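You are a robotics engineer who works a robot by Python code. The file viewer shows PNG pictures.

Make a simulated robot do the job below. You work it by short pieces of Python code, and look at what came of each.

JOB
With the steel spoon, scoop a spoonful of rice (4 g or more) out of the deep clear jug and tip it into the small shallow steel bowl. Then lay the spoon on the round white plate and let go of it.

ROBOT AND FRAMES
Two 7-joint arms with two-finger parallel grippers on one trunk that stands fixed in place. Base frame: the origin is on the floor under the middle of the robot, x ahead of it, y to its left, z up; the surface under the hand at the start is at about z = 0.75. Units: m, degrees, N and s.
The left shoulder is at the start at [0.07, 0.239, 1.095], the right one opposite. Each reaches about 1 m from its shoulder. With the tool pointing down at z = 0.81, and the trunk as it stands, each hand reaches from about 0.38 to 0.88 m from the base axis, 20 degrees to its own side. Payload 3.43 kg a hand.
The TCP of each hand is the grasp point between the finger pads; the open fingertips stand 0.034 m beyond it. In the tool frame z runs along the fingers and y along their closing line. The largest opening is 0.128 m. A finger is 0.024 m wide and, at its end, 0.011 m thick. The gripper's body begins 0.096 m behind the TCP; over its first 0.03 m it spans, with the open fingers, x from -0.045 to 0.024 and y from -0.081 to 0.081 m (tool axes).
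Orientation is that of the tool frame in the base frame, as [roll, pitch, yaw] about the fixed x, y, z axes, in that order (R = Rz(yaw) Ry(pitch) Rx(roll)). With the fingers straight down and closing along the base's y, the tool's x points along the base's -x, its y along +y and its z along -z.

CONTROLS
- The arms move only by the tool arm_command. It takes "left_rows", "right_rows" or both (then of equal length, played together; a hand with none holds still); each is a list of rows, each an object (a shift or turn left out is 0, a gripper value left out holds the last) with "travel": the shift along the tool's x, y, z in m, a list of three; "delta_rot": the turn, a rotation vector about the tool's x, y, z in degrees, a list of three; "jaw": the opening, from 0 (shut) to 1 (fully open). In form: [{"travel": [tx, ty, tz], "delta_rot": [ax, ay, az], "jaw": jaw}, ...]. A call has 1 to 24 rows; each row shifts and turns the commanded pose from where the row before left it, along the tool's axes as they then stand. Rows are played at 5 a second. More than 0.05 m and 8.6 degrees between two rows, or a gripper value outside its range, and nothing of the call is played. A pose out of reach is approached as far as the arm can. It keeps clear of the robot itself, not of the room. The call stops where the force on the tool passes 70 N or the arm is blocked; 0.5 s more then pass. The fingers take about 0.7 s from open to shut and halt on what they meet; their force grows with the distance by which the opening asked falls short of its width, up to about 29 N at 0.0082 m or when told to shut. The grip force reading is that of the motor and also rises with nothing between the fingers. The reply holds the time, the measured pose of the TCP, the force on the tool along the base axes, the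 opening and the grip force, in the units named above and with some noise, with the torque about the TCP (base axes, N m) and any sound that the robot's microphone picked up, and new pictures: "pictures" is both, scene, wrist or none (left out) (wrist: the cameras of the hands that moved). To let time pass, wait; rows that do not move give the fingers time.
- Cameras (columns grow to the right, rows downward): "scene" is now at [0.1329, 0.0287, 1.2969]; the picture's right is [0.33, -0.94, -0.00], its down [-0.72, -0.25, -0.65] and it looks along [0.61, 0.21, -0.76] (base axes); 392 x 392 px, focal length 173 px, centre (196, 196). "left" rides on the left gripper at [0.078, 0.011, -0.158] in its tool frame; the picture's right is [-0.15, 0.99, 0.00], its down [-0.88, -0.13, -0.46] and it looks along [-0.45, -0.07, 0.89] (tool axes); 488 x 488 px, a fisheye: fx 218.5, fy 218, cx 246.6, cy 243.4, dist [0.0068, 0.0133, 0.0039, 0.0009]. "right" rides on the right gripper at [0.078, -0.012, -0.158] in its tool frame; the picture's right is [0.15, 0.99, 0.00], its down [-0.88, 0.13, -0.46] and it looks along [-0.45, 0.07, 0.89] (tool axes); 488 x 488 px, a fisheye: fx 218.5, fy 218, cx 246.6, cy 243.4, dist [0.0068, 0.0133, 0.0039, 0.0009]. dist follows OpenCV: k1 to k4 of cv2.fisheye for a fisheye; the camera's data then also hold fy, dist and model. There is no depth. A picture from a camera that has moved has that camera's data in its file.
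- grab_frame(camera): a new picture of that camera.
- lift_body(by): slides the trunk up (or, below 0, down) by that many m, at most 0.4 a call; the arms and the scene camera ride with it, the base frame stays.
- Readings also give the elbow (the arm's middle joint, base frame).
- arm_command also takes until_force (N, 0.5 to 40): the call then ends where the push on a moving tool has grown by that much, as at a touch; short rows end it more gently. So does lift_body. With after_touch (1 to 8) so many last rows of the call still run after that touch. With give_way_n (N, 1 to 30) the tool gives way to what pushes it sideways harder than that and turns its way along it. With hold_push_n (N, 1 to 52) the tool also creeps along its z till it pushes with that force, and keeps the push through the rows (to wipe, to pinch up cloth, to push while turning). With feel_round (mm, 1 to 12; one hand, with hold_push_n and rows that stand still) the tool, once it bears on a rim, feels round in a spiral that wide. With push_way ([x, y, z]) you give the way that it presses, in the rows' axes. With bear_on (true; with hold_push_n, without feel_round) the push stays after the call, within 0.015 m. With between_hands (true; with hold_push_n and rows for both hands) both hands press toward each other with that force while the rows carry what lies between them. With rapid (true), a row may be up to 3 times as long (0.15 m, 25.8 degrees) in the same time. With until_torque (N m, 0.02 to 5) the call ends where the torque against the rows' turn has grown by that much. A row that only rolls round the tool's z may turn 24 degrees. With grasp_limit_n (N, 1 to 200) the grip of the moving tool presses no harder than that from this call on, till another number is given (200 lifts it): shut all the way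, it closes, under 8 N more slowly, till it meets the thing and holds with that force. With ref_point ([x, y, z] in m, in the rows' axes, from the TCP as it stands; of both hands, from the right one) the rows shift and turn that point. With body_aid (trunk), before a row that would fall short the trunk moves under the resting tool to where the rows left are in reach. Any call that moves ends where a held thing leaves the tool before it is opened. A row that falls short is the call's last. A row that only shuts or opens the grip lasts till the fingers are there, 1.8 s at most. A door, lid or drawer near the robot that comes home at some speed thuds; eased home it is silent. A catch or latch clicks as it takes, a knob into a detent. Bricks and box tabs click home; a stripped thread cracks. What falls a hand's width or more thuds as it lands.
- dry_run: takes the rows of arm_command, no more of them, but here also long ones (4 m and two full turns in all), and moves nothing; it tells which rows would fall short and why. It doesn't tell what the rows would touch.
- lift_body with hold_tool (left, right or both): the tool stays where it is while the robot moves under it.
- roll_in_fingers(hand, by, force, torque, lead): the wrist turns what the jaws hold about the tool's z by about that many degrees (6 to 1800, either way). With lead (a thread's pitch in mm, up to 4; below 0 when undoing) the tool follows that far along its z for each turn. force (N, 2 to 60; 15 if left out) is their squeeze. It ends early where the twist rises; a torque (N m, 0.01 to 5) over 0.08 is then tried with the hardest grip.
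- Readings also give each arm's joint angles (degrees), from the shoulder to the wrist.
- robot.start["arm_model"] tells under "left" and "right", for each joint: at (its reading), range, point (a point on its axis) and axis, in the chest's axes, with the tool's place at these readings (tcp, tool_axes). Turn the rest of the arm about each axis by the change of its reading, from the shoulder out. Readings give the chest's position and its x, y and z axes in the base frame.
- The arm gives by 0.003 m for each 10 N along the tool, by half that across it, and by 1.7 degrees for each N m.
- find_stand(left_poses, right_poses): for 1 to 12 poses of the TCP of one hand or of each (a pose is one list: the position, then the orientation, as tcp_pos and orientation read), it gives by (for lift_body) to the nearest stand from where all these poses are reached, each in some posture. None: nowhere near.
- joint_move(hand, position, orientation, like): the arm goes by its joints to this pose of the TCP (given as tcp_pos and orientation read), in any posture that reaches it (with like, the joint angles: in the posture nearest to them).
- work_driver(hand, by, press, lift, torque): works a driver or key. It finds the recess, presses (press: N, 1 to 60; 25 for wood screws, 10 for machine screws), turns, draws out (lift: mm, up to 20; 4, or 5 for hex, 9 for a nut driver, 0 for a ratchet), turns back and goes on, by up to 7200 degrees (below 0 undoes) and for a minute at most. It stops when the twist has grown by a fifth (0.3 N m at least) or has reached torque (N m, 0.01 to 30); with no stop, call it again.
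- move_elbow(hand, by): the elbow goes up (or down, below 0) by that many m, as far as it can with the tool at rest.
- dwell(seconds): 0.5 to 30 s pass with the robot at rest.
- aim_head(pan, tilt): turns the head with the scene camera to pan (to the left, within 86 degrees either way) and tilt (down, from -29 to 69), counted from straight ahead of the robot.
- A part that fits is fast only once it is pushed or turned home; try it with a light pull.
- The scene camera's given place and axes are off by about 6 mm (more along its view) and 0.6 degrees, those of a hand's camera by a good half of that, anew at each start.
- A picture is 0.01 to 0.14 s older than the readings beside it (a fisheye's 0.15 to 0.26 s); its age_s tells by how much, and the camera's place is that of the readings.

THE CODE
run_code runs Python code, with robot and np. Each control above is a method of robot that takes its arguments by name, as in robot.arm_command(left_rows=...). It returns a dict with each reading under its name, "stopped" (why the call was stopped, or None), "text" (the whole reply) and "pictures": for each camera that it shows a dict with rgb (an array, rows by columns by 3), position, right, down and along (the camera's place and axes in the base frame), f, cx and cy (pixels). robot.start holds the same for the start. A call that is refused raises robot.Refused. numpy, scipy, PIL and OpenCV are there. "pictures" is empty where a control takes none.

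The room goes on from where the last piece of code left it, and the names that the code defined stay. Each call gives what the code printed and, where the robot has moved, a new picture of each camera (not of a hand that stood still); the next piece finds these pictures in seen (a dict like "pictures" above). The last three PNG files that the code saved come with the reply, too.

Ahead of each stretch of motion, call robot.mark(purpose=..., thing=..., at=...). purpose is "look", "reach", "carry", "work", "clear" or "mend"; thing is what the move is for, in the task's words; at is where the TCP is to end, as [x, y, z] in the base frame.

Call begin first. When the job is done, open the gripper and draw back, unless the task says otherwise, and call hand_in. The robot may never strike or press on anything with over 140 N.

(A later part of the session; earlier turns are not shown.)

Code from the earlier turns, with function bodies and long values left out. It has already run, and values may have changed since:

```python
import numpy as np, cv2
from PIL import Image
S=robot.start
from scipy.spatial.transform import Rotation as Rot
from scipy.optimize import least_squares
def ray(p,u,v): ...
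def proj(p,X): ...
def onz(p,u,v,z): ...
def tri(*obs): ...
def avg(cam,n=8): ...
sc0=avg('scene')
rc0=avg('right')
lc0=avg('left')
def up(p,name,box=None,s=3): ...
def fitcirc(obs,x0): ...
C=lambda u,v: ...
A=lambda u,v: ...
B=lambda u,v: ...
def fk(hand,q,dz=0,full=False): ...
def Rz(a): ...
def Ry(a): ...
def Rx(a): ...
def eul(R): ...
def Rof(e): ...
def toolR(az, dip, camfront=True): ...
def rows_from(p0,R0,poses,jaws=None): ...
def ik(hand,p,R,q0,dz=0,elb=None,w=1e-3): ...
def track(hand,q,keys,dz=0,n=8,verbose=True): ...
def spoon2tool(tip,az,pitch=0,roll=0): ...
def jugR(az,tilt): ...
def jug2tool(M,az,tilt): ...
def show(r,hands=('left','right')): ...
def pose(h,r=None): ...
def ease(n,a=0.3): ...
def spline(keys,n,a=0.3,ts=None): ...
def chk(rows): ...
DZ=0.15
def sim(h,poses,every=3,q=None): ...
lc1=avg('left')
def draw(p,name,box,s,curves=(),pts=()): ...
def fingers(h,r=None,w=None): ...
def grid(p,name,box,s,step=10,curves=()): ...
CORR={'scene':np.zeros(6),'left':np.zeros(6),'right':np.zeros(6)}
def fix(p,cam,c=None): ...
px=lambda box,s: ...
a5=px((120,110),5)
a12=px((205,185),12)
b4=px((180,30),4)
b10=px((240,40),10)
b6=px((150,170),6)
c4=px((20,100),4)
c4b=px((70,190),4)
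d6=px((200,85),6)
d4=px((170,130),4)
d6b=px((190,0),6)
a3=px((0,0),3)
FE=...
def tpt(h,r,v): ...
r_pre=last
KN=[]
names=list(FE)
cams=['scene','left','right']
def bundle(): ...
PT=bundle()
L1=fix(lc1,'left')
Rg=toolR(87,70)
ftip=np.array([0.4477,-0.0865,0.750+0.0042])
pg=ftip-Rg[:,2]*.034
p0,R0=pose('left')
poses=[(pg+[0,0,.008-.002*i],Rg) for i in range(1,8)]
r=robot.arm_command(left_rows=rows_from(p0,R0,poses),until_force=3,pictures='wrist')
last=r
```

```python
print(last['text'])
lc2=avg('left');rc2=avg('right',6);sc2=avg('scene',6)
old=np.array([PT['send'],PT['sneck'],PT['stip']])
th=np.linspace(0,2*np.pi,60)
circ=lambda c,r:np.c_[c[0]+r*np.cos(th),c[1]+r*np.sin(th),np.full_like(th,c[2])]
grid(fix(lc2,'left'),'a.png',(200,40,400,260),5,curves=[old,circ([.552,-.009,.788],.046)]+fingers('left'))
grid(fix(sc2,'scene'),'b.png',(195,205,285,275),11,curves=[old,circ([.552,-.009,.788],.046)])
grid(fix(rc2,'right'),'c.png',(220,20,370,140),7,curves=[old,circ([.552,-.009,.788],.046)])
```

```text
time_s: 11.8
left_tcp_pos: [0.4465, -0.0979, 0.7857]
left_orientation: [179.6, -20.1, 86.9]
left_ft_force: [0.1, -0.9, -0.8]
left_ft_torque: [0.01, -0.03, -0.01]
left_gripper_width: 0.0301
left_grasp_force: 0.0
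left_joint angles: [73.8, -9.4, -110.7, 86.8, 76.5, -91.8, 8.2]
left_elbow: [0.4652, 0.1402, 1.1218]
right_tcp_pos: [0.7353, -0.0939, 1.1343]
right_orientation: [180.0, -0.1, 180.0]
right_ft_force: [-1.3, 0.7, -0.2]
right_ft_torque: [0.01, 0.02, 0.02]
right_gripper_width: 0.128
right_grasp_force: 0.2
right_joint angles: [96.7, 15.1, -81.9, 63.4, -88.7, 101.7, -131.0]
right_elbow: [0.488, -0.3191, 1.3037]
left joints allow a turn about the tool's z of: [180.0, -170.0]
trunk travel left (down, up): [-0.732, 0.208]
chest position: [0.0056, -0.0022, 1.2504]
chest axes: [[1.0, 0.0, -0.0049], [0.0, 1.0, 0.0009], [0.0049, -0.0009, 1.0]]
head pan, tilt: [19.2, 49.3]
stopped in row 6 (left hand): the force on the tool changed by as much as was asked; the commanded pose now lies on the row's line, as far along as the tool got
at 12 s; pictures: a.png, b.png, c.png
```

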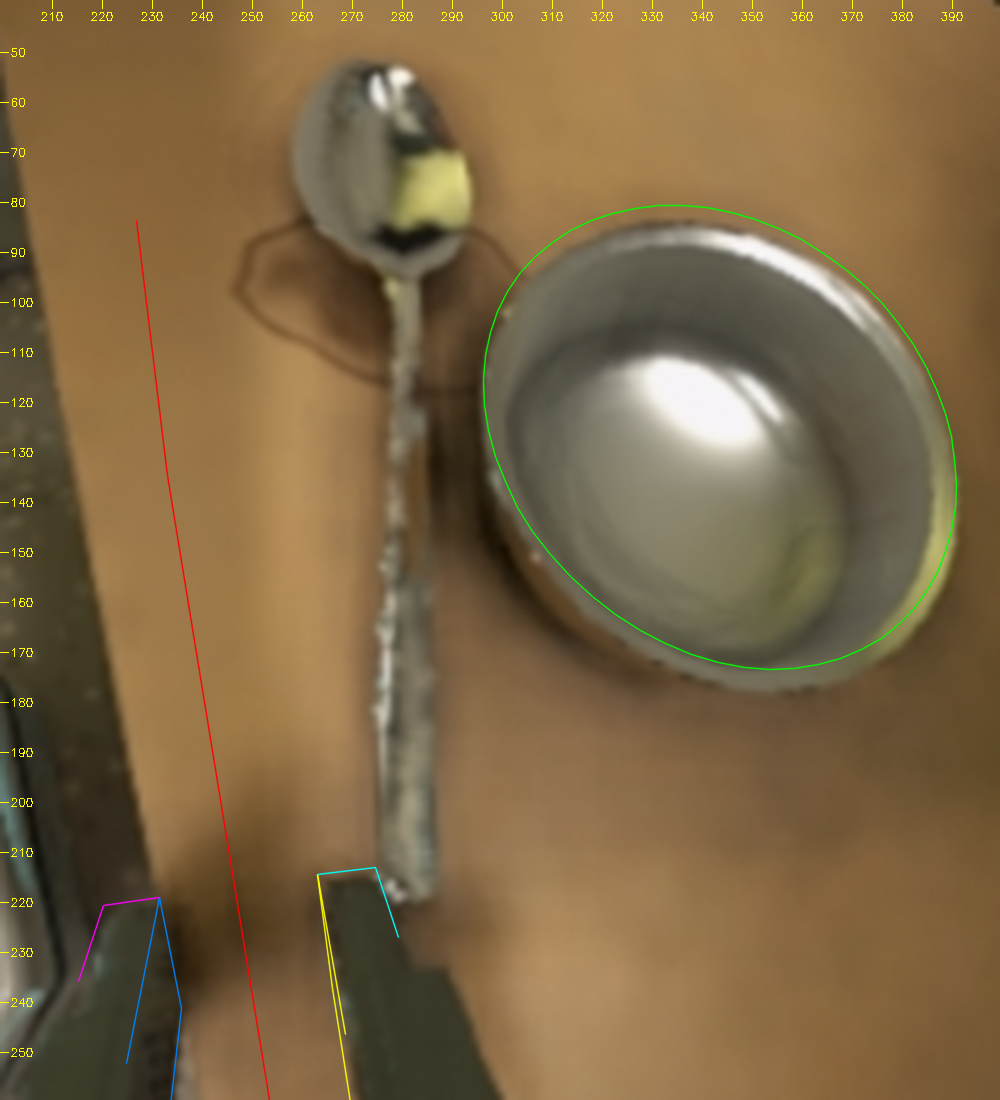

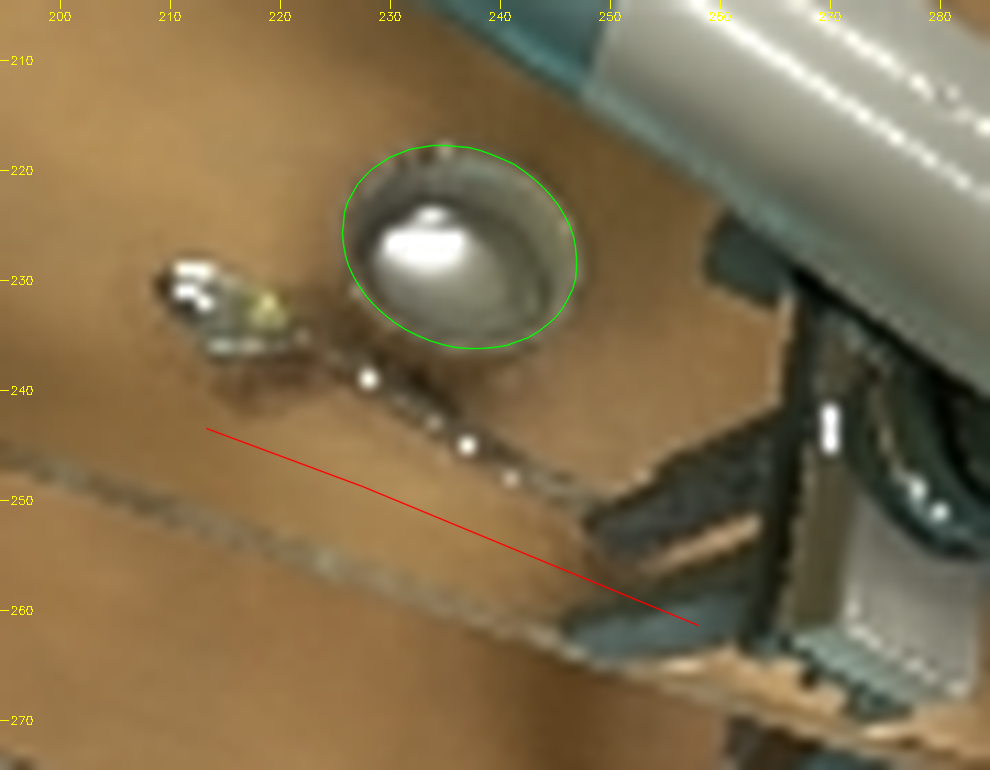

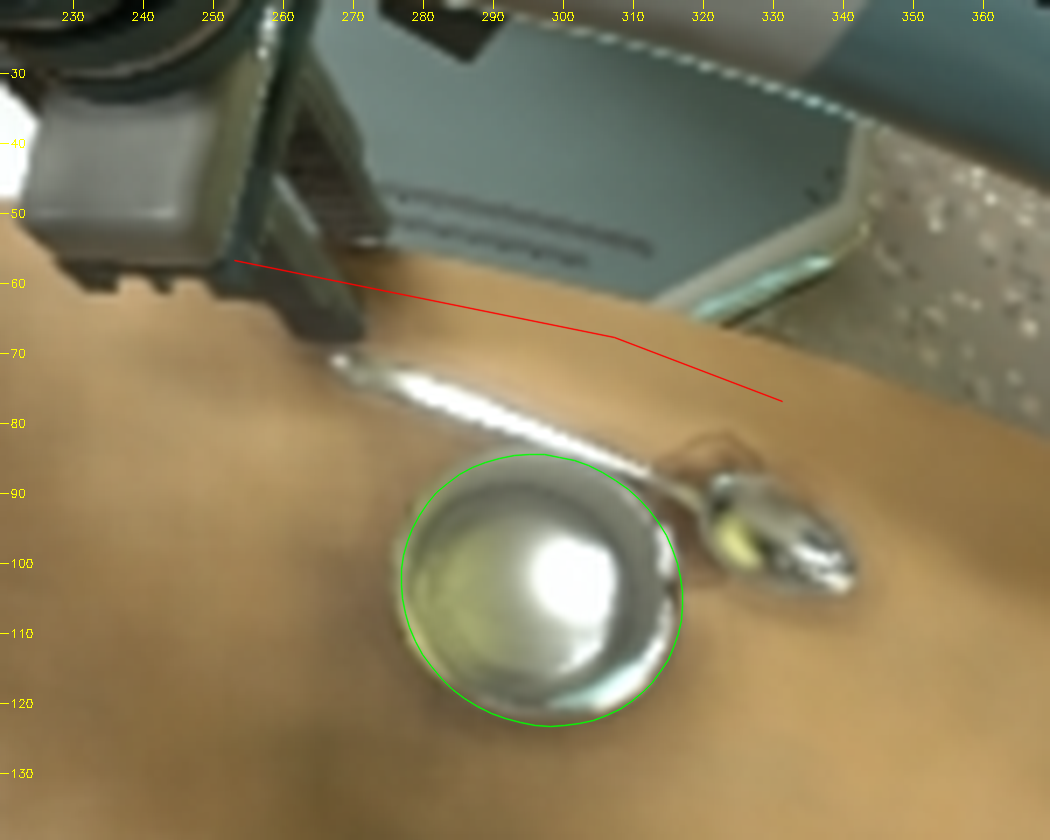

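```python
L2,R2,S2=fix(lc2,'left'),fix(rc2,'right'),fix(sc2,'scene')
l=px((200,40),5);rr=px((220,20),7);ss=px((195,205),11)
print('end',tri((L2,*l(410,900)),(R2,*rr(331,360))))
print('neck',tri((L2,*l(405,272)),(R2,*rr(702,502)),(S2,*ss(292,335))))
print('tip',tri((L2,*l(368,60)),(R2,*rr(857,580)),(S2,*ss(158,277))))
# handle centre line: intersect the left rays with the sheet seen from the right camera
hl=[(409,860),(407,780),(405,700),(406,620),(408,540),(408,460),(407,380),(406,310)]
hr=np.array([rr(*q) for q in [(331,360),(370,372),(420,387),(480,409),(540,432),(600,455),(650,476),(690,496)]])
for q in hl:
    best=None
    for z in np.arange(.745,.785,.0005):
        X=onz(L2,*l(*q),z);u,v=proj(R2,X)[0];d=abs(np.interp(u,hr[:,0],hr[:,1])-v)
        if best is None or d<best[0]:best=(d,X)
    print(q,best[1].round(4),'at .757',onz(L2,*l(*q),.757).round(4))
obs=[(L2,*l(*q)) for q in [(487,400),(505,310),(560,250),(670,222),(790,250),(890,340),(950,460),(950,580),(890,665),(780,692),(640,655),(535,555)]]+[(R2,*rr(*q)) for q in [(393,570),(430,487),(530,447),(630,480),(677,580),(640,685),(540,715),(440,678)]]
print('bowl',fitcirc(obs,[.552,-.01,.788,.046]))
```

```text
end (array([ 0.4791, -0.0851,  0.7577]), [0.0012, 0.0012])
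neck (array([0.5037, 0.043 , 0.7643]), [0.0026, 0.0019, 0.0013])
tip (array([0.5125, 0.1031, 0.7614]), [0.0012, 0.0018, 0.0007])
(409, 860) [ 0.4805 -0.0764  0.7585] at .757 [ 0.4807 -0.0764  0.757 ]
(407, 780) [ 0.4829 -0.0616  0.76  ] at .757 [ 0.4832 -0.0614  0.757 ]
(405, 700) [ 0.4855 -0.0468  0.761 ] at .757 [ 0.486  -0.0462  0.757 ]
(406, 620) [ 0.4886 -0.0321  0.763 ] at .757 [ 0.4895 -0.0308  0.757 ]
(408, 540) [ 0.4919 -0.0176  0.766 ] at .757 [ 0.4934 -0.015   0.757 ]
(408, 460) [ 0.495  -0.0027  0.7685] at .757 [0.4972 0.0017 0.757 ]
(407, 380) [0.4982 0.0128 0.771 ] at .757 [0.5011 0.0193 0.757 ]
(406, 310) [0.5012 0.0269 0.773 ] at .757 [0.5048 0.0356 0.757 ]
bowl (array([ 0.5506, -0.0134,  0.789 ,  0.0459]), array([0.9, 0.3, 0.7, 0.2, 0.2, 1.6, 0.8, 1. , 1.6, 0.3, 0.2, 0.5, 0.7,
       0.8, 0.1, 1.4, 0.9, 1. , 0.5, 0.3]))
at 12 s; pictures: none, as the robot has not moved
```

```python
Rg=toolR(80,70)
ftip=np.array([0.4853,-0.0505,0.7545]);pg=ftip-Rg[:,2]*.034;print(pg)
robot.mark(purpose='mend',thing='steel spoon',at=pg.tolist())
p0,R0=pose('left')
poses=spline([(p0,R0),(p0+[.001,.002,.02],toolR(86,70)),((p0+pg)/2+[0,0,.028],toolR(83.5,70)),(pg+[-.001,-.004,.019],Rg),(pg,Rg)],14,0.25,ts=[0,1,2,3,4.4])
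rows=rows_from(p0,R0,poses,[.205]+[None]*13);print(chk(rows))
r=robot.arm_command(left_rows=rows,pictures='wrist');last=r;show(r,['left'])
grid(fix(r['pictures']['left'],'left'),'a.png',(190,50,370,280),5,curves=fingers('left'))
```

```text
[ 0.4832807  -0.06195202  0.78644955]
(np.float64(0.0126), np.float64(1.63))
t 14.9 stopped None
left [0.4817, -0.0597, 0.7852] [-180.0, -19.9, 79.9] F [0.9, 0.2, -0.4] T [0.03, -0.01, -0.03] w 0.0258 0.1 q [75.4, -4.3, -111.2, 88.7, 74.2, -90.0, -1.5] elbow [0.4764, 0.1761, 1.1316]
{"left joints allow a turn about the tool's z of": [170.0, -190.0], 'trunk travel left (down, up)': [-0.732, 0.208], 'chest position': [0.0056, -0.002, 1.2505]}
at 15 s; pictures: scene, left, a.png
```

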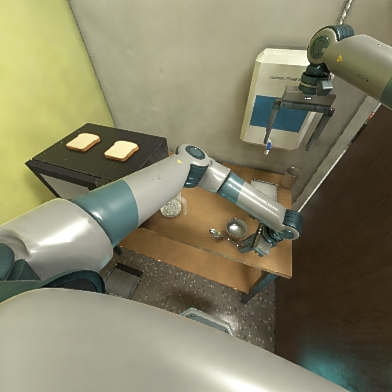

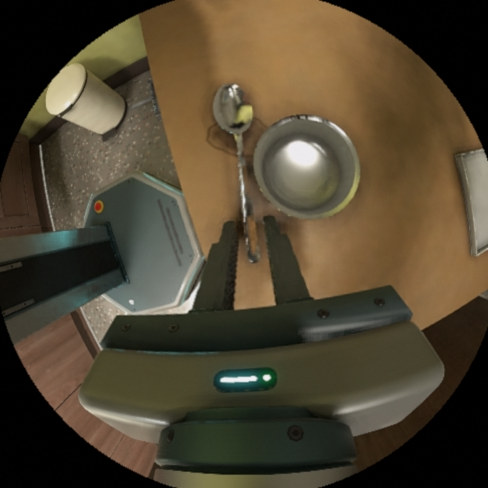

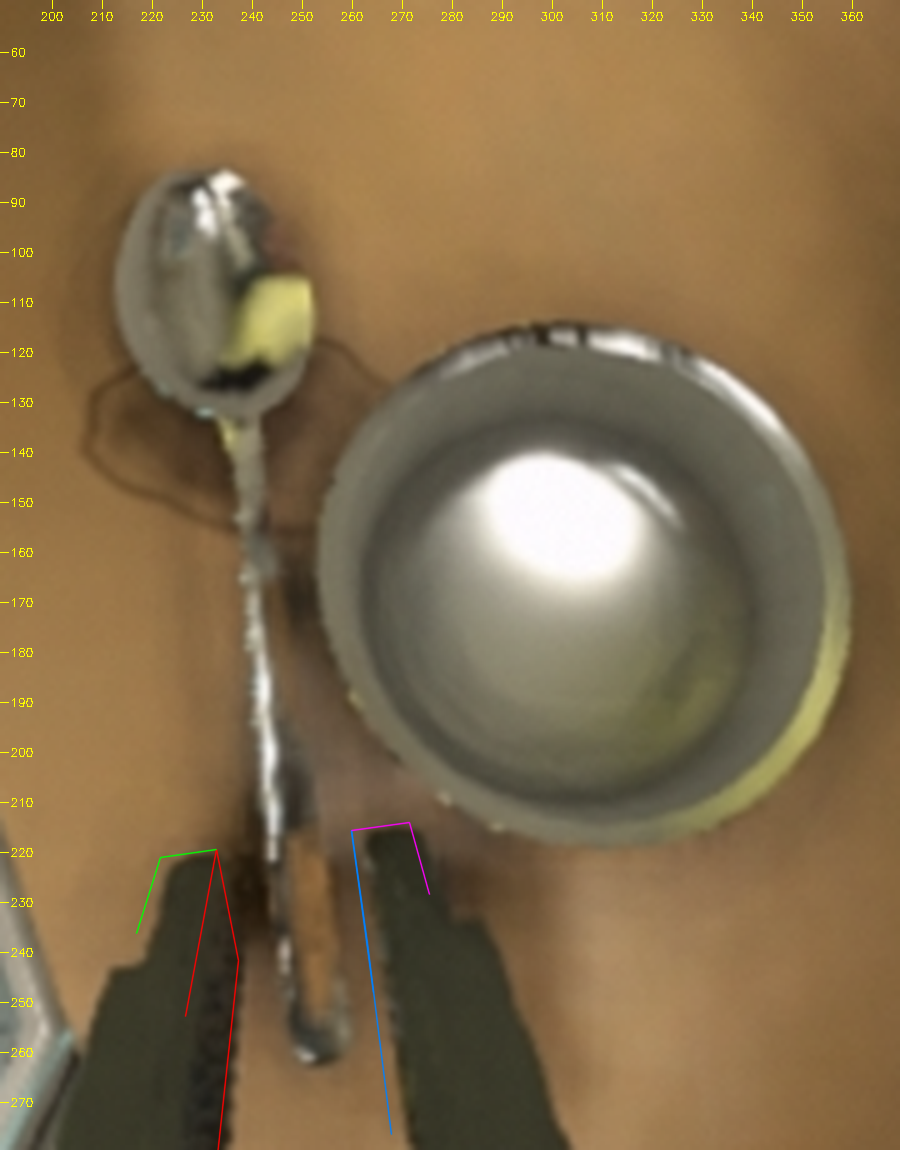

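```python
robot.mark(purpose='reach',thing='steel spoon',at=last['left_tcp_pos'])
r=robot.arm_command(left_rows=[{'jaw':0.0},{}],pictures='wrist');last=r;show(r,['left'])
lc3=avg('left',6);r3=last
grid(fix(lc3,'left'),'a.png',(190,50,370,280),5,curves=fingers('left'))
rc3=avg('right',6);sc3=avg('scene',6)
grid(fix(rc3,'right'),'b.png',(220,20,370,140),7)
```

```text
t 15.6 stopped None
left [0.4815, -0.0597, 0.7852] [-179.9, -19.9, 79.9] F [-0.2, 0.0, 0.1] T [-0.04, 0.0, 0.01] w 0.0108 29.1 q [75.4, -4.3, -111.2, 88.7, 74.2, -90.0, -1.5] elbow [0.4764, 0.1761, 1.1316]
{"left joints allow a turn about the tool's z of": [170.0, -190.0], 'trunk travel left (down, up)': [-0.732, 0.208], 'chest position': [0.0056, -0.002, 1.2505]}
at 16 s; pictures: scene, left, a.png, b.png
```

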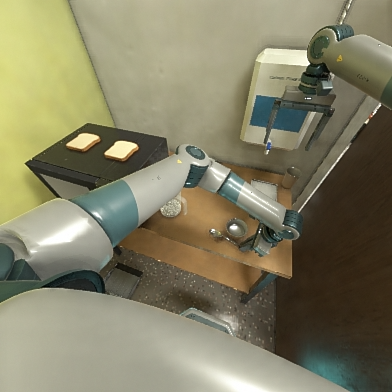

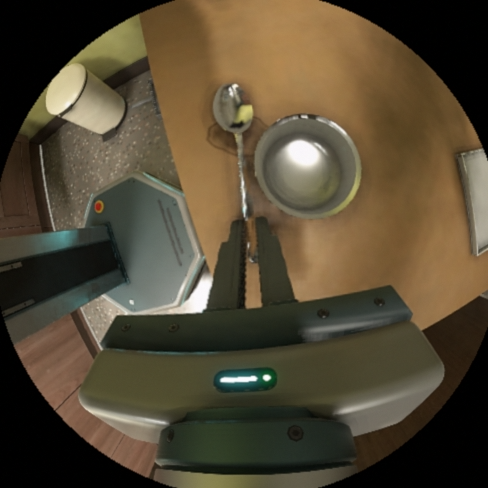

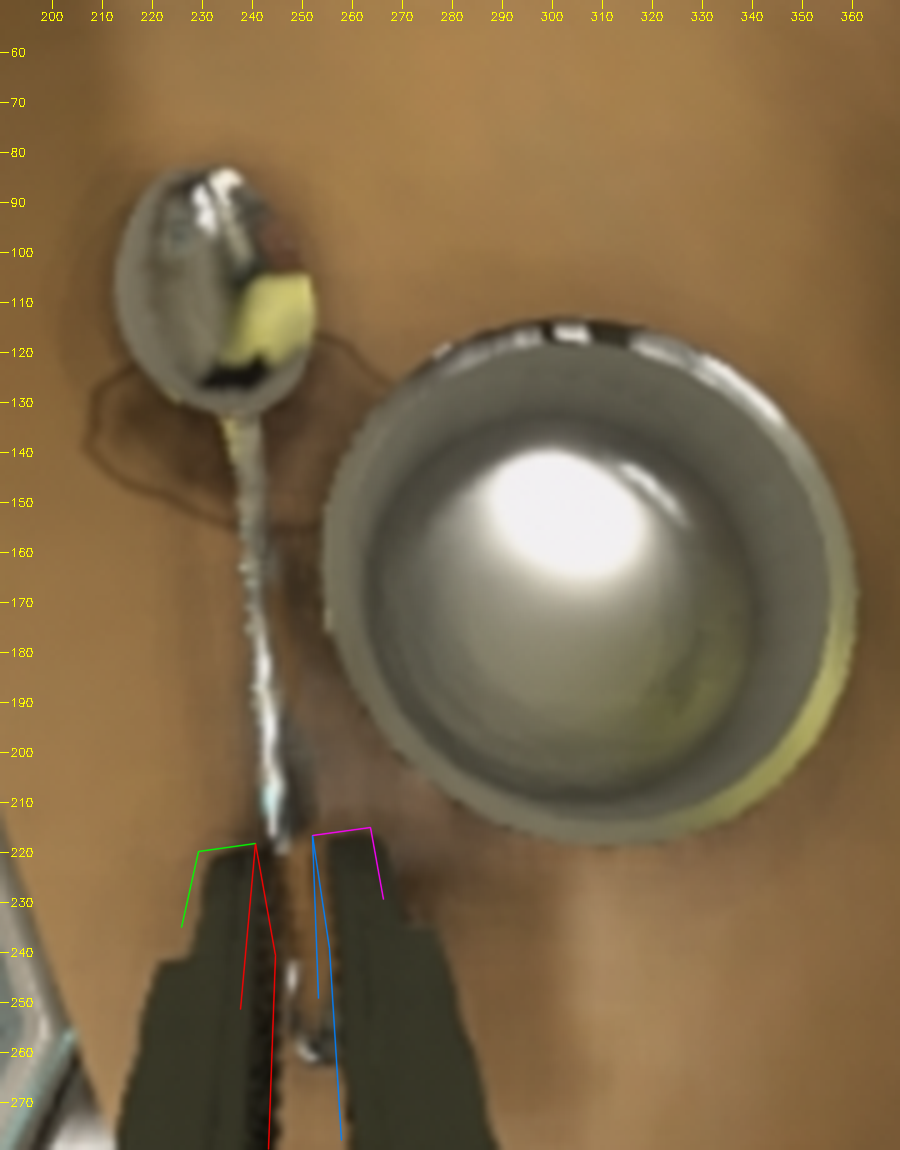

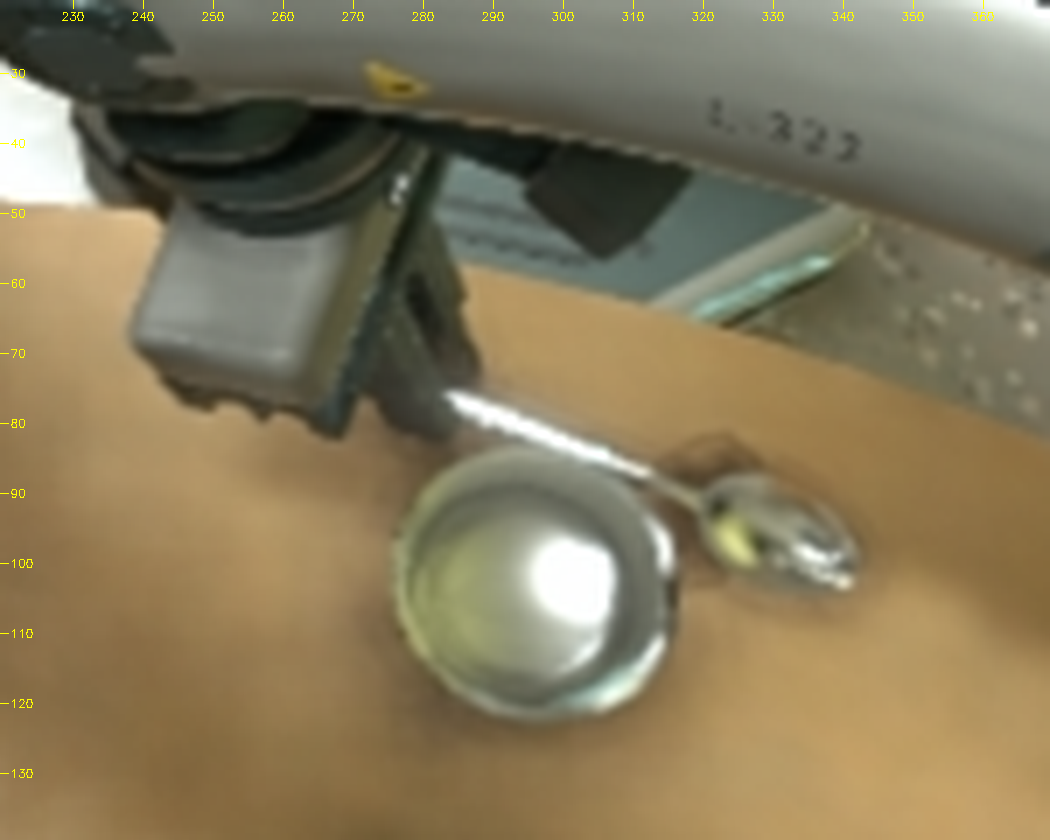

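```python
pS,RS=pose('left',r3)
L3=fix(lc3,'left');l=px((190,50),5)
tipw=onz(L3,*l(208,168),.762);neckw=onz(L3,*l(240,412),.764);print(tipw,neckw,onz(L3,*l(115,290),.763),onz(L3,*l(316,300),.763))
SP0=Rz(79.9)   # spoon frame at the grasp
TOOL_IN_SP=SP0.T@RS
TIP_IN_TOOL=RS.T@(np.array([.5115,.1025,.762])-pS);print(TIP_IN_TOOL,RS.T@(tipw-pS))
def spoon2tool(tip,az,pitch=0,roll=0):
    R=Rz(az)@Ry(pitch)@Rx(roll)@TOOL_IN_SP;return np.array(tip)-R@TIP_IN_TOOL,R
def tool2spoon(p,R): return p+R@TIP_IN_TOOL,R@TOOL_IN_SP.T
def boxpts(lo,hi,st=.012):
    g=[np.linspace(a,b,max(2,int((b-a)/st)+1)) for a,b in zip(lo,hi)];X=np.array(np.meshgrid(*g)).reshape(3,-1).T
    m=np.any(np.isclose(X,lo)|np.isclose(X,hi),axis=1);return X[m]
def cyl(a,b,r):
    a,b=np.array(a),np.array(b);u=(b-a)/np.linalg.norm(b-a);v=np.cross(u,[.3,.5,.8]);v/=np.linalg.norm(v);w=np.cross(u,v)
    t=np.linspace(0,2*np.pi,16,endpoint=False);ring=r*(np.outer(np.cos(t),v)+np.outer(np.sin(t),w))
    return np.vstack([a+(b-a)*s+ring for s in np.linspace(0,1,int(np.linalg.norm(b-a)/.02)+2)]+[a-u*r*.8,b+u*r*.8])
def handpts(h,w):
    cy=.011 if h=='left' else -.012
    return np.vstack([boxpts([-.012,w/2,0],[.012,w/2+.011,.034],.006),boxpts([-.012,-w/2-.011,0],[.012,-w/2,.034],.006),boxpts([-.012,w/2,-.096],[.012,w/2+.018,0],.008),boxpts([-.012,-w/2-.018,-.096],[.012,-w/2,0],.008),boxpts([-.045,-.085,-.16],[.026,.085,-.096]),boxpts([.05,cy-.022,-.2],[.105,cy+.022,-.145]),cyl([0,0,-.17],[0,0,-.25],.052)])
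def armpts(h,p,R,q,w):
    pts=fk(h,q,DZ,True)[2];return np.vstack([p+handpts(h,w)@R.T,cyl(pts[3],pts[5],.055),cyl(pts[2],pts[3],.068)])
def dbox(X,lo,hi): return np.linalg.norm(np.maximum(0,np.maximum(np.array(lo)-X,X-np.array(hi))),axis=1).min()
sx=np.linspace(0,1,14);ang=np.linspace(0,2*np.pi,28)
SPOON=np.vstack([np.c_[-.031+.031*s*np.cos(ang),.02*s*np.sin(ang),np.full(28,-.012*(1-s*s))] for s in(1,.8,.5,.05)]+[np.c_[np.linspace(-.062,-.191,26),np.full(26,y),np.interp(np.linspace(.062,.191,26),[.062,.08,.15,.191],[.001,.007,-.003,-.009])] for y in(-.005,.005)])
from scipy.spatial import cKDTree
def both(pl,pr,wl=.011,wr=.05,every=3,ql=None,qr=None):
    ql=np.array(last['left_joint angles'] if ql is None else ql,float);qr=np.array(last['right_joint angles'] if qr is None else qr,float)
    for i,(a,b) in enumerate(zip(pl,pr)):
        ql,e1,_,P1=ik('left',*a,ql,DZ);qr,e2,_,P2=ik('right',*b,qr,DZ)
        if i%every==every-1 or i==len(pl)-1:
            t,Q=tool2spoon(*a);XL=np.vstack([armpts('left',*a,ql,wl),t+SPOON@Q.T]);XR=armpts('right',*b,qr,wr)
            print(i,'L',ql.round(0),'%.3f'%e1,'R',qr.round(0),'%.3f'%e2,'| arms %.3f mw %.3f door %.3f disp %.3f zL %.3f zR %.3f'%(cKDTree(XL).query(XR)[0].min(),min(dbox(XL,[.42,.4,.75],[.77,.9,1.02]),dbox(XL,[.38,.48,.8],[.44,.56,1.0])),XR[:,1].min()+.44,min(dbox(XR,[.88,-.18,1],[1.03,.08,1.4]),dbox(XR,[.8,-.07,.95],[.95,-.03,1.07])),XL[:,2].min(),XR[:,2].min()))
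    return ql,qr
BETA=38
JM0=np.array([.572,.321,.896]);JAZ=75
p0,R0=pose('left');q0,Q0=pose('right')
waitp=spoon2tool([.60,.31,.965],15,26)
pl=spline([(p0,R0),(p0+[-.002,0,.05],R0),spoon2tool([.56,.21,.945],52,10),waitp],22,0.25,ts=[0,1.3,5,8])
grasp=jug2tool(JM0,JAZ,0);preR=(grasp[0]-grasp[1][:,2]*.05+[0,0,.03],grasp[1])
midR=(np.array([.69,0.0,1.085]),toolR(125+180-360+0,90)) 
print(eul(Q0),eul(toolR(180,90)))
midR=(np.array([.69,0.0,1.085]),toolR(100,76))
pr=spline([(q0,Q0),midR],22,0.3)
ql,qr=both(pl,pr,wr=.08)
pr2=spline([midR,(np.array([.60,.12,1.0]),toolR(83,56)),preR],12,.3)
ql,qr=both([pl[-1]]*12,pr2,ql=ql,qr=qr)
print('tilt');both([spoon2tool([.64,.22,.89],15,26)],[jug2tool([.64,.22,.90],105,60)],ql=ql,qr=qr,wr=.017)
```

```text
[0.51480381 0.1012566  0.762     ] [0.50356111 0.04327981 0.764     ] [0.48868404 0.07896326 0.763     ] [0.52492821 0.06216222 0.763     ]
[0.14720129 0.00122668 0.07795739] [0.14659504 0.00469695 0.07773187]
[ 1.8e+02 -1.0e-01  1.8e+02] [180.   0. 180.]
2 L [  77.   -4. -110.   89.   76.  -91.   -2.] 0.000 R [  97.   14.  -82.   61.  -88.  102. -130.] 0.000 | arms 0.199 mw 0.181 door 0.060 disp 0.060 zL 0.761 zR 1.099
5 L [  81.   -3. -107.   94.   79.  -94.   -1.] 0.000 R [  96.   14.  -81.   61.  -87.  101. -117.] 0.000 | arms 0.156 mw 0.191 door 0.064 disp 0.055 zL 0.811 zR 1.090
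8 L [  87.    5. -103.  109.   81.  -95.   -4.] 0.000 R [  95.   13.  -80.   62.  -85.  100. -100.] 0.000 | arms 0.141 mw 0.181 door 0.067 disp 0.051 zL 0.874 zR 1.079
11 L [ 93.  19. -99. 123.  84. -93. -18.] 0.000 R [ 93.  13. -80.  64. -84.  98. -83.] 0.000 | arms 0.142 mw 0.179 door 0.066 disp 0.053 zL 0.927 zR 1.069
14 L [ 96.  35. -95. 129.  89. -90. -45.] 0.000 R [ 92.  14. -79.  67. -83.  95. -65.] 0.000 | arms 0.139 mw 0.158 door 0.063 disp 0.056 zL 0.952 zR 1.060
17 L [ 97.  51. -91. 127.  98. -91. -80.] 0.000 R [ 91.  14. -79.  70. -83.  92. -48.] 0.000 | arms 0.163 mw 0.105 door 0.059 disp 0.058 zL 0.963 zR 1.052
20 L [ 97.  57. -90. 124. 102. -93. -97.] 0.000 R [ 90.  14. -79.  72. -84.  90. -42.] 0.000 | arms 0.187 mw 0.077 door 0.058 disp 0.060 zL 0.964 zR 1.049
21 L [ 97.  57. -90. 124. 102. -93. -97.] 0.000 R [ 90.  14. -79.  72. -84.  90. -42.] 0.000 | arms 0.188 mw 0.077 door 0.058 disp 0.060 zL 0.964 zR 1.049
2 L [ 97.  57. -90. 124. 102. -93. -97.] 0.000 R [ 87.  15. -78.  79. -85.  84. -33.] 0.000 | arms 0.157 mw 0.077 door 0.052 disp 0.085 zL 0.964 zR 1.031
5 L [ 97.  57. -90. 124. 102. -93. -97.] 0.000 R [ 78.  16. -78.  93. -96.  68. -10.] 0.000 | arms 0.094 mw 0.077 door 0.045 disp 0.119 zL 0.964 zR 0.977
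8 L [ 97.  57. -90. 124. 102. -93. -97.] 0.000 R [  64.   16.  -78.  103. -119.   54.    7.] 0.000 | arms 0.063 mw 0.077 door 0.047 disp 0.194 zL 0.964 zR 0.911
11 L [ 97.  57. -90. 124. 102. -93. -97.] 0.000 R [  56.   15.  -78.  105. -130.   49.   11.] 0.000 | arms 0.083 mw 0.077 door 0.053 disp 0.226 zL 0.964 zR 0.880
tilt
0 L [ 89.  43. -94. 117.  94. -87. -91.] 0.000 R [  70.   17. -104.   73. -161.  -10.  -12.] 0.000 | arms 0.078 mw 0.136 door 0.042 disp 0.069 zL 0.889 zR 0.815
at 16 s; pictures: none, as the robot has not moved
```

```python
robot.mark(purpose='carry',thing='steel spoon',at=waitp[0].tolist())
lr=rows_from(p0,R0,pl);rr_=rows_from(q0,Q0,pr,list(np.interp(np.arange(22),[4,18],[1,.42])));print(chk(lr),chk(rr_))
print(robot.dry_run(left_rows=lr,right_rows=rr_)['text'])
r=robot.arm_command(left_rows=lr,right_rows=rr_);last=r;show(r)
```

```text
(np.float64(0.0334), np.float64(6.61)) (np.float64(0.0075), np.float64(5.26))
every row is in reach
t 17.1 stopped stopped in row 6 (left hand): the held thing left the tool; the commanded pose is now the measured one
left [0.4822, -0.0611, 0.8046] [-179.8, -19.7, 80.4] F [0.3, 0.5, 0.4] T [0.0, -0.01, 0.03] w 0.0 22.6 q [77.2, -4.2, -110.5, 90.2, 76.1, -90.8, -0.6] elbow [0.4803, 0.1794, 1.1478]
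right [0.7338, -0.0899, 1.1324] [179.6, -0.9, 175.8] F [-0.8, 0.7, 0.3] T [0.0, 0.0, -0.03] w 0.1231 0.0 q [96.4, 14.8, -81.7, 63.2, -88.1, 101.7, -126.7] elbow [0.4897, -0.318, 1.3034]
{"left joints allow a turn about the tool's z of": [170.0, -180.0], "right joints allow a turn about the tool's z of": [300.0, -40.0], 'trunk travel left (down, up)': [-0.732, 0.208], 'chest position': [0.0058, -0.0023, 1.2504], 'stopped in row 6 (left hand)': 'the held thing left the tool; the commanded pose is now the measured one'}
at 17 s; pictures: scene, right, left
```

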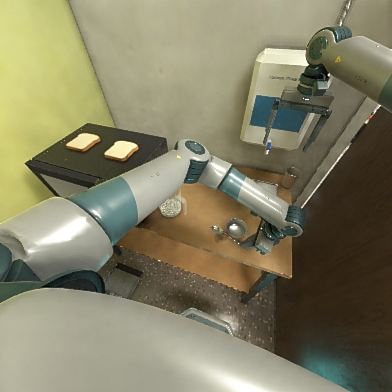

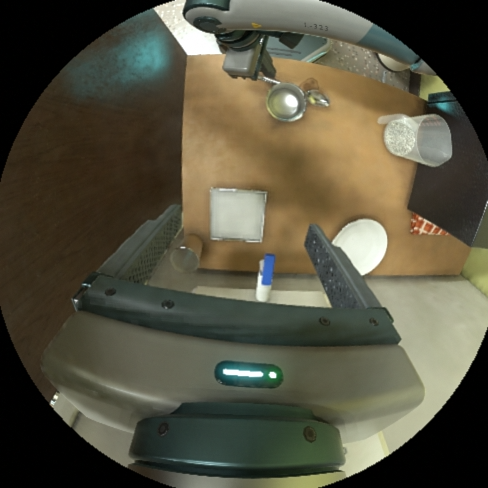

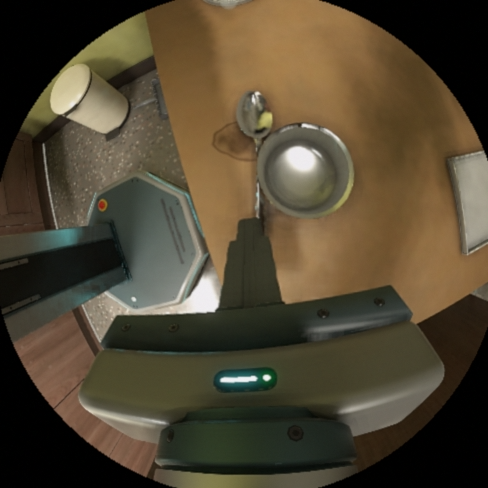

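```python
print(last['text']);r4=last
lc4=avg('left');rc4=avg('right',8);sc4=avg('scene',8)
L4,R4,S4=fix(lc4,'left'),fix(rc4,'right'),fix(sc4,'scene')
bc=circ([.5506,-.0134,.789],.046)
grid(L4,'a.png',(200,75,370,270),6,curves=[bc]+fingers('left'))
grid(S4,'b.png',(195,205,285,275),12,curves=[bc])
grid(R4,'c.png',(220,40,350,140),9,curves=[bc])
```

```text
time_s: 17.1
left_tcp_pos: [0.4822, -0.0611, 0.8046]
left_orientation: [-179.8, -19.7, 80.4]
left_ft_force: [0.3, 0.5, 0.4]
left_ft_torque: [0.0, -0.01, 0.03]
left_gripper_width: 0.0
left_grasp_force: 22.6
left_joint angles: [77.2, -4.2, -110.5, 90.2, 76.1, -90.8, -0.6]
left_elbow: [0.4803, 0.1794, 1.1478]
right_tcp_pos: [0.7338, -0.0899, 1.1324]
right_orientation: [179.6, -0.9, 175.8]
right_ft_force: [-0.8, 0.7, 0.3]
right_ft_torque: [0.0, 0.0, -0.03]
right_gripper_width: 0.1231
right_grasp_force: 0.0
right_joint angles: [96.4, 14.8, -81.7, 63.2, -88.1, 101.7, -126.7]
right_elbow: [0.4897, -0.318, 1.3034]
left joints allow a turn about the tool's z of: [170.0, -180.0]
right joints allow a turn about the tool's z of: [300.0, -40.0]
trunk travel left (down, up): [-0.732, 0.208]
chest position: [0.0058, -0.0023, 1.2504]
chest axes: [[1.0, 0.0, -0.005], [0.0, 1.0, 0.0011], [0.005, -0.0011, 1.0]]
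head pan, tilt: [19.2, 49.3]
stopped in row 6 (left hand): the held thing left the tool; the commanded pose is now the measured one
at 17 s; pictures: a.png, b.png, c.png
```

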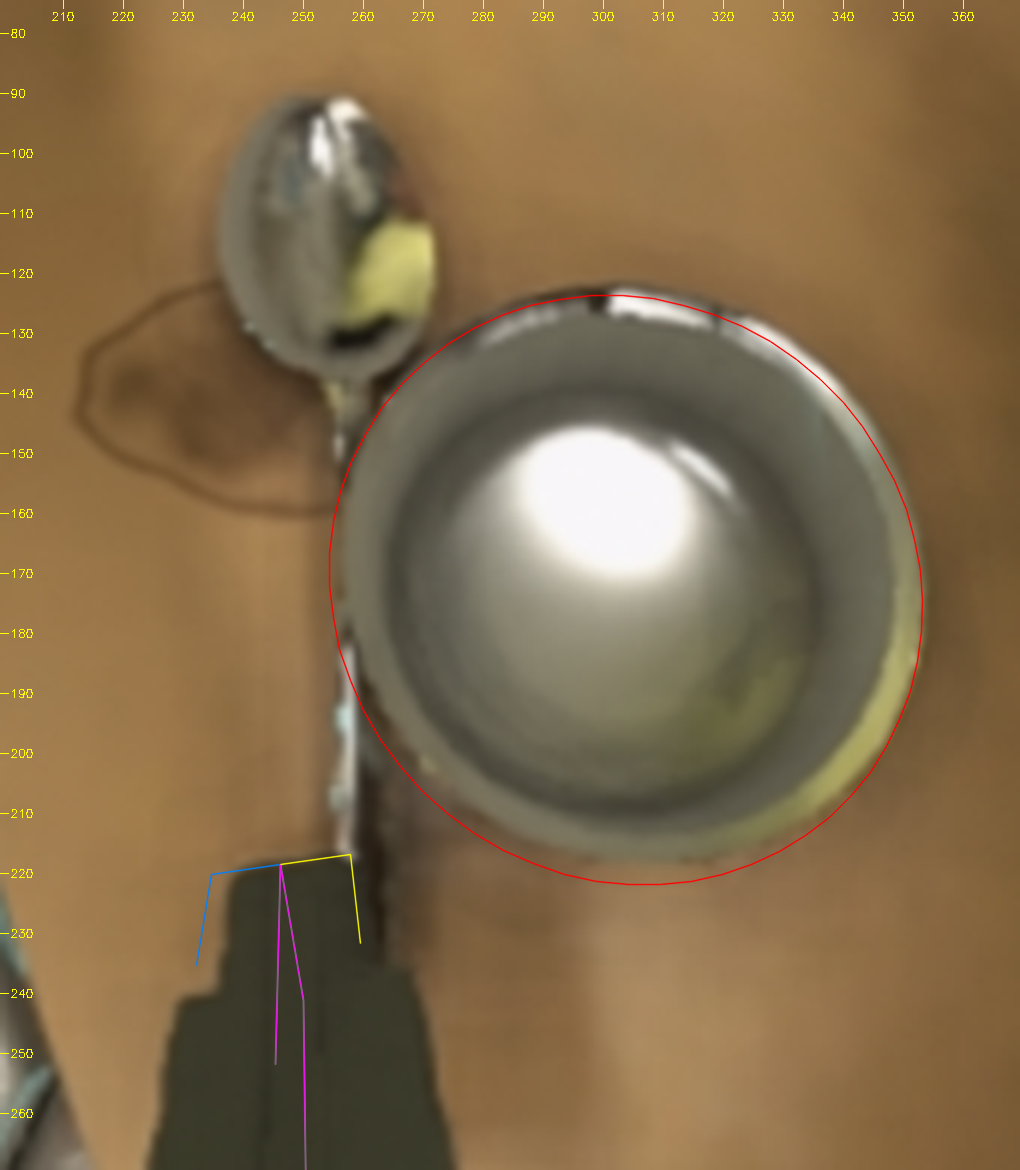

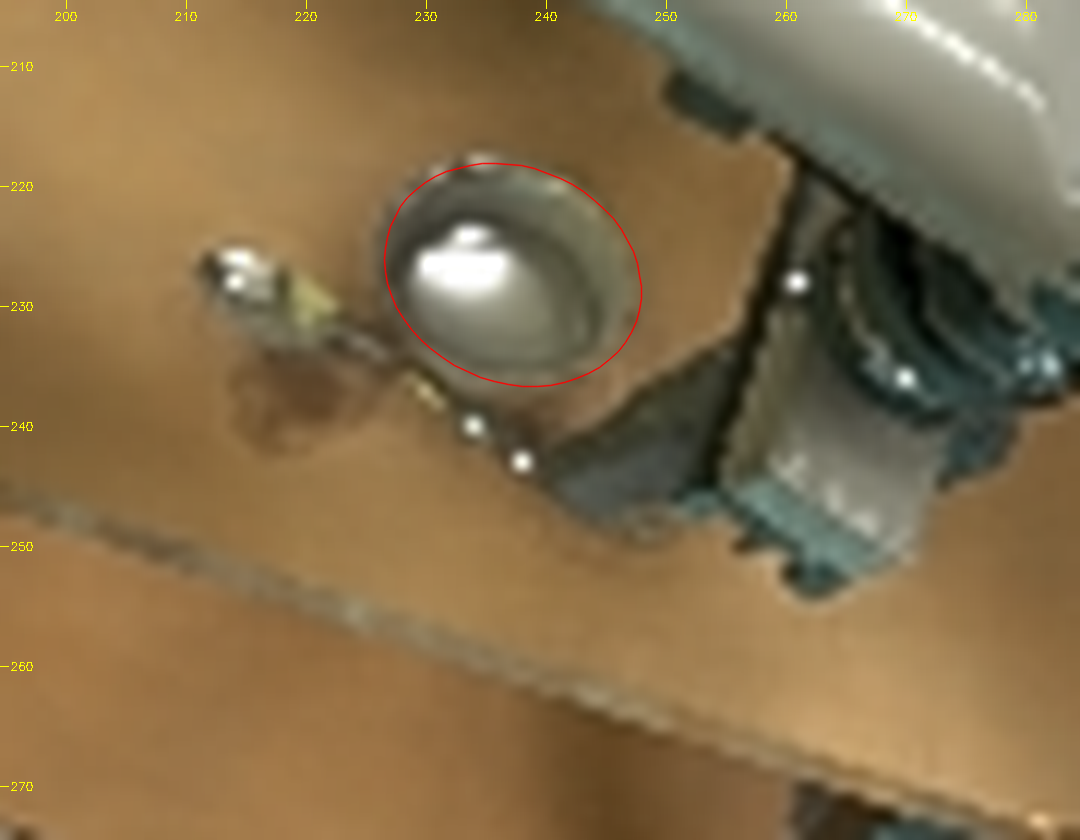

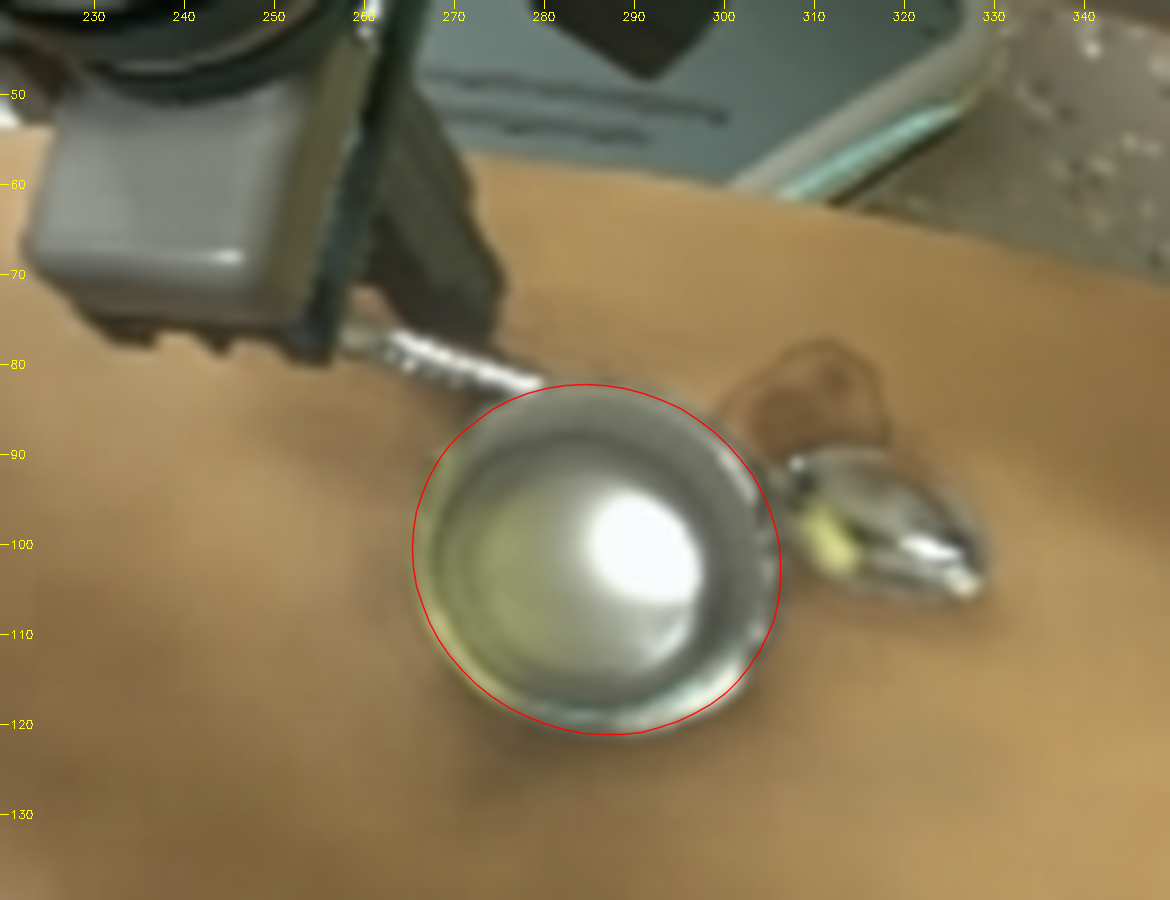

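```python
l=px((200,75),6);rr=px((220,40),9);ss=px((195,205),12);l2=px((200,40),5);r2_=px((220,20),7);s2_=px((195,205),11);l3=px((190,50),5)
FE['end2']=[('left',lc2,l2(410,900)),('right',rc2,r2_(331,360)),('left',lc3,l3(318,1063))]
FE['neck2']=[('left',lc2,l2(405,274)),('right',rc2,r2_(702,502)),('scene',sc2,s2_(292,335)),('left',lc3,l3(240,412))]
FE['tip4']=[('left',lc4,l(318,94)),('right',rc4,rr(988,572)),('scene',sc4,ss(198,263))]
FE['neck4']=[('left',lc4,l(346,380)),('right',rc4,rr(778,480)),('scene',sc4,ss(335,332))]
names=list(FE)
KN2=[('left',lc4,r4,[.0115,0,.034],l(293,863)),('left',lc3,r3,[.0115,0,.034],l3(295,840))]
KN+=KN2*3
PT=bundle()
L4,R4,S4=fix(lc4,'left'),fix(rc4,'right'),fix(sc4,'scene')
for q,z in [((318,94),.762),((346,380),.764),((360,800),.757),((365,880),.756)]:print(q,onz(L4,*l(*q),z).round(4))
for q,z in [((345,338),.752),((400,345),.754),((540,383),.759)]:print('r',q,onz(R4,*rr(*q),z).round(4))
obs=[(L4,*l(*q)) for q in [(343,560),(370,430),(460,325),(600,286),(750,320),(870,420),(925,580),(900,720),(800,825),(660,865),(500,830),(390,730)]]+[(R4,*rr(*q)) for q in [(415,560),(450,445),(590,381),(720,425),(785,560),(740,685),(610,735),(480,695)]]
print('bowl',fitcirc(obs,[.552,-.01,.788,.046]))
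```

```text
scene [-1.7  4.5 -1.2] [-0.16 -0.12 -0.08]
left [-2.7 -4.9 -2.9] [-0.01 -0.37  0.05]
right [ 0.  -0.3  0.5] [ 0.03 -0.01 -0.14]
corner [ 0.4301 -0.2522  0.7444]
t1 [ 0.7701 -0.0317  0.7589]
t2 [ 0.771  -0.1718  0.7605]
t3 [ 0.9064 -0.1712  0.7672]
t4 [ 0.9072 -0.0335  0.7644]
send [ 0.4449 -0.1235  0.753 ]
sneck [0.4497 0.0046 0.7664]
stip [0.4543 0.066  0.7642]
stain [0.5016 0.0481 0.75  ]
mwb [0.7667 0.4004 1.0169]
end2 [ 0.4773 -0.0835  0.7478]
neck2 [0.5031 0.0432 0.7645]
tip4 [0.5329 0.0952 0.7653]
neck4 [0.5189 0.0358 0.7706]
[ 0.2 -0.5 -0.2 -0.4  0.7 -0.2 -0.9 -0.4  0.7 -0.3  0.1  0.2  0.1  0.8
  0.  -0.4  0.6  0.5 -1.2  1.3 -1.1  0.2  0.   0.7  0.1 -0.2 -0.1  1.1
  0.1  0.1  0.1  0.  -1.1  0.5  0.2 -0.8 -0.5 -0.7  1.3  0.1 -0.5  1.6
 -0.9 -1.8  0.7 -0.7 -0.1 -1.3 -0.4  0.6 -0.6  0.1  0.4  1.9  0.  -1.2
  1.2 -0.4  0.3 -0.5 -0.2 -0.5 -0.3 -0.2 -3.2 -0.6  1.2  0.9  2.7  1.4
 -2.  -2.7 -0.8  0.1  0.1  0.6  2.   0.5 -0.7 -0.1 -0.6  1.5  0.8 -0.5
 -0.3  0.2  0.8  0.7  2.2 -0.2 -0.2  0.7 -0.6 -0.5  0.3  0.3  0.1 -0.4
  2.8 -2.1  2.9 -0.9  1.8 -0.2  1.8 -1.   1.2  0.1 -1.3  0.7 -0.7  0.5
 -0.9 -0.  -0.7  0.5 -0.9 -0.  -0.7  0.5 -0.9 -0. ]
(318, 94) [0.5338 0.097  0.762 ]
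(346, 380) [0.5198 0.0383 0.764 ]
(360, 800) [ 0.4996 -0.032   0.757 ]
(365, 880) [ 0.4962 -0.0454  0.756 ]
r (345, 338) [ 0.4893 -0.078   0.752 ]
r (400, 345) [ 0.4904 -0.0638  0.754 ]
r (540, 383) [ 0.4981 -0.0274  0.759 ]
bowl (array([ 0.5513, -0.0112,  0.7885,  0.0462]), array([0.9, 0.3, 0.6, 0.2, 0.3, 0.2, 0.1, 0.4, 0.4, 0.7, 0.2, 0.4, 0.4,
       0.6, 0.5, 0.6, 0.3, 0.2, 0.2, 0.9]))
at 17 s; pictures: none, as the robot has not moved
```

```python
AZ=75.5;DIP=76
uvec=lambda a:np.array([np.cos(np.radians(a)),np.sin(np.radians(a)),0])
END=np.array([.486,-.087,0])
Rg=toolR(AZ,DIP);ftip=END+uvec(AZ)*.027+[0,0,.7529];pg=ftip-Rg[:,2]*.034;print(pg)
robot.mark(purpose='mend',thing='steel spoon',at=pg.tolist())
p0,R0=pose('left')
poses=spline([(p0,R0),(pg+[0,0,.015],Rg)],4,.4)+[(pg+[0,0,z],Rg) for z in(.011,.007,.004,.002,0,-.002,-.004,-.006,-.008)]
rows=rows_from(p0,R0,poses,[.18]+[None]*12);print(chk(rows))
r=robot.arm_command(left_rows=rows,until_force=3,pictures='wrist');last=r;show(r,['left'])
lc5=avg('left',4);r5=last
grid(fix(lc5,'left'),'a.png',(190,50,370,280),5,curves=fingers('left'))
rc5=avg('right',6);grid(fix(rc5,'right'),'c.png',(220,40,350,140),9)
```

```text
[ 0.4907008  -0.06882336  0.78589005]
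(np.float64(0.0047), np.float64(2.92))
t 19.8 stopped stopped in row 11 (left hand): the force on the tool changed by as much as was asked; the commanded pose now lies on the row's line, as far along as the tool got
left [0.4913, -0.0699, 0.7855] [179.9, -14.0, 75.6] F [-0.2, 0.3, -1.2] T [-0.01, 0.01, 0.01] w 0.0231 0.1 q [75.6, -2.0, -110.0, 90.3, 72.6, -85.1, -6.5] elbow [0.482, 0.1936, 1.1337]
{"left joints allow a turn about the tool's z of": [160.0, -200.0], 'trunk travel left (down, up)': [-0.731, 0.209], 'chest position': [0.0058, -0.0019, 1.2503], 'stopped in row 11 (left hand)': "the force on the tool changed by as much as was asked; the commanded pose now lies on the row's line, as far along as the tool got"}
at 20 s; pictures: scene, left, a.png, c.png
```

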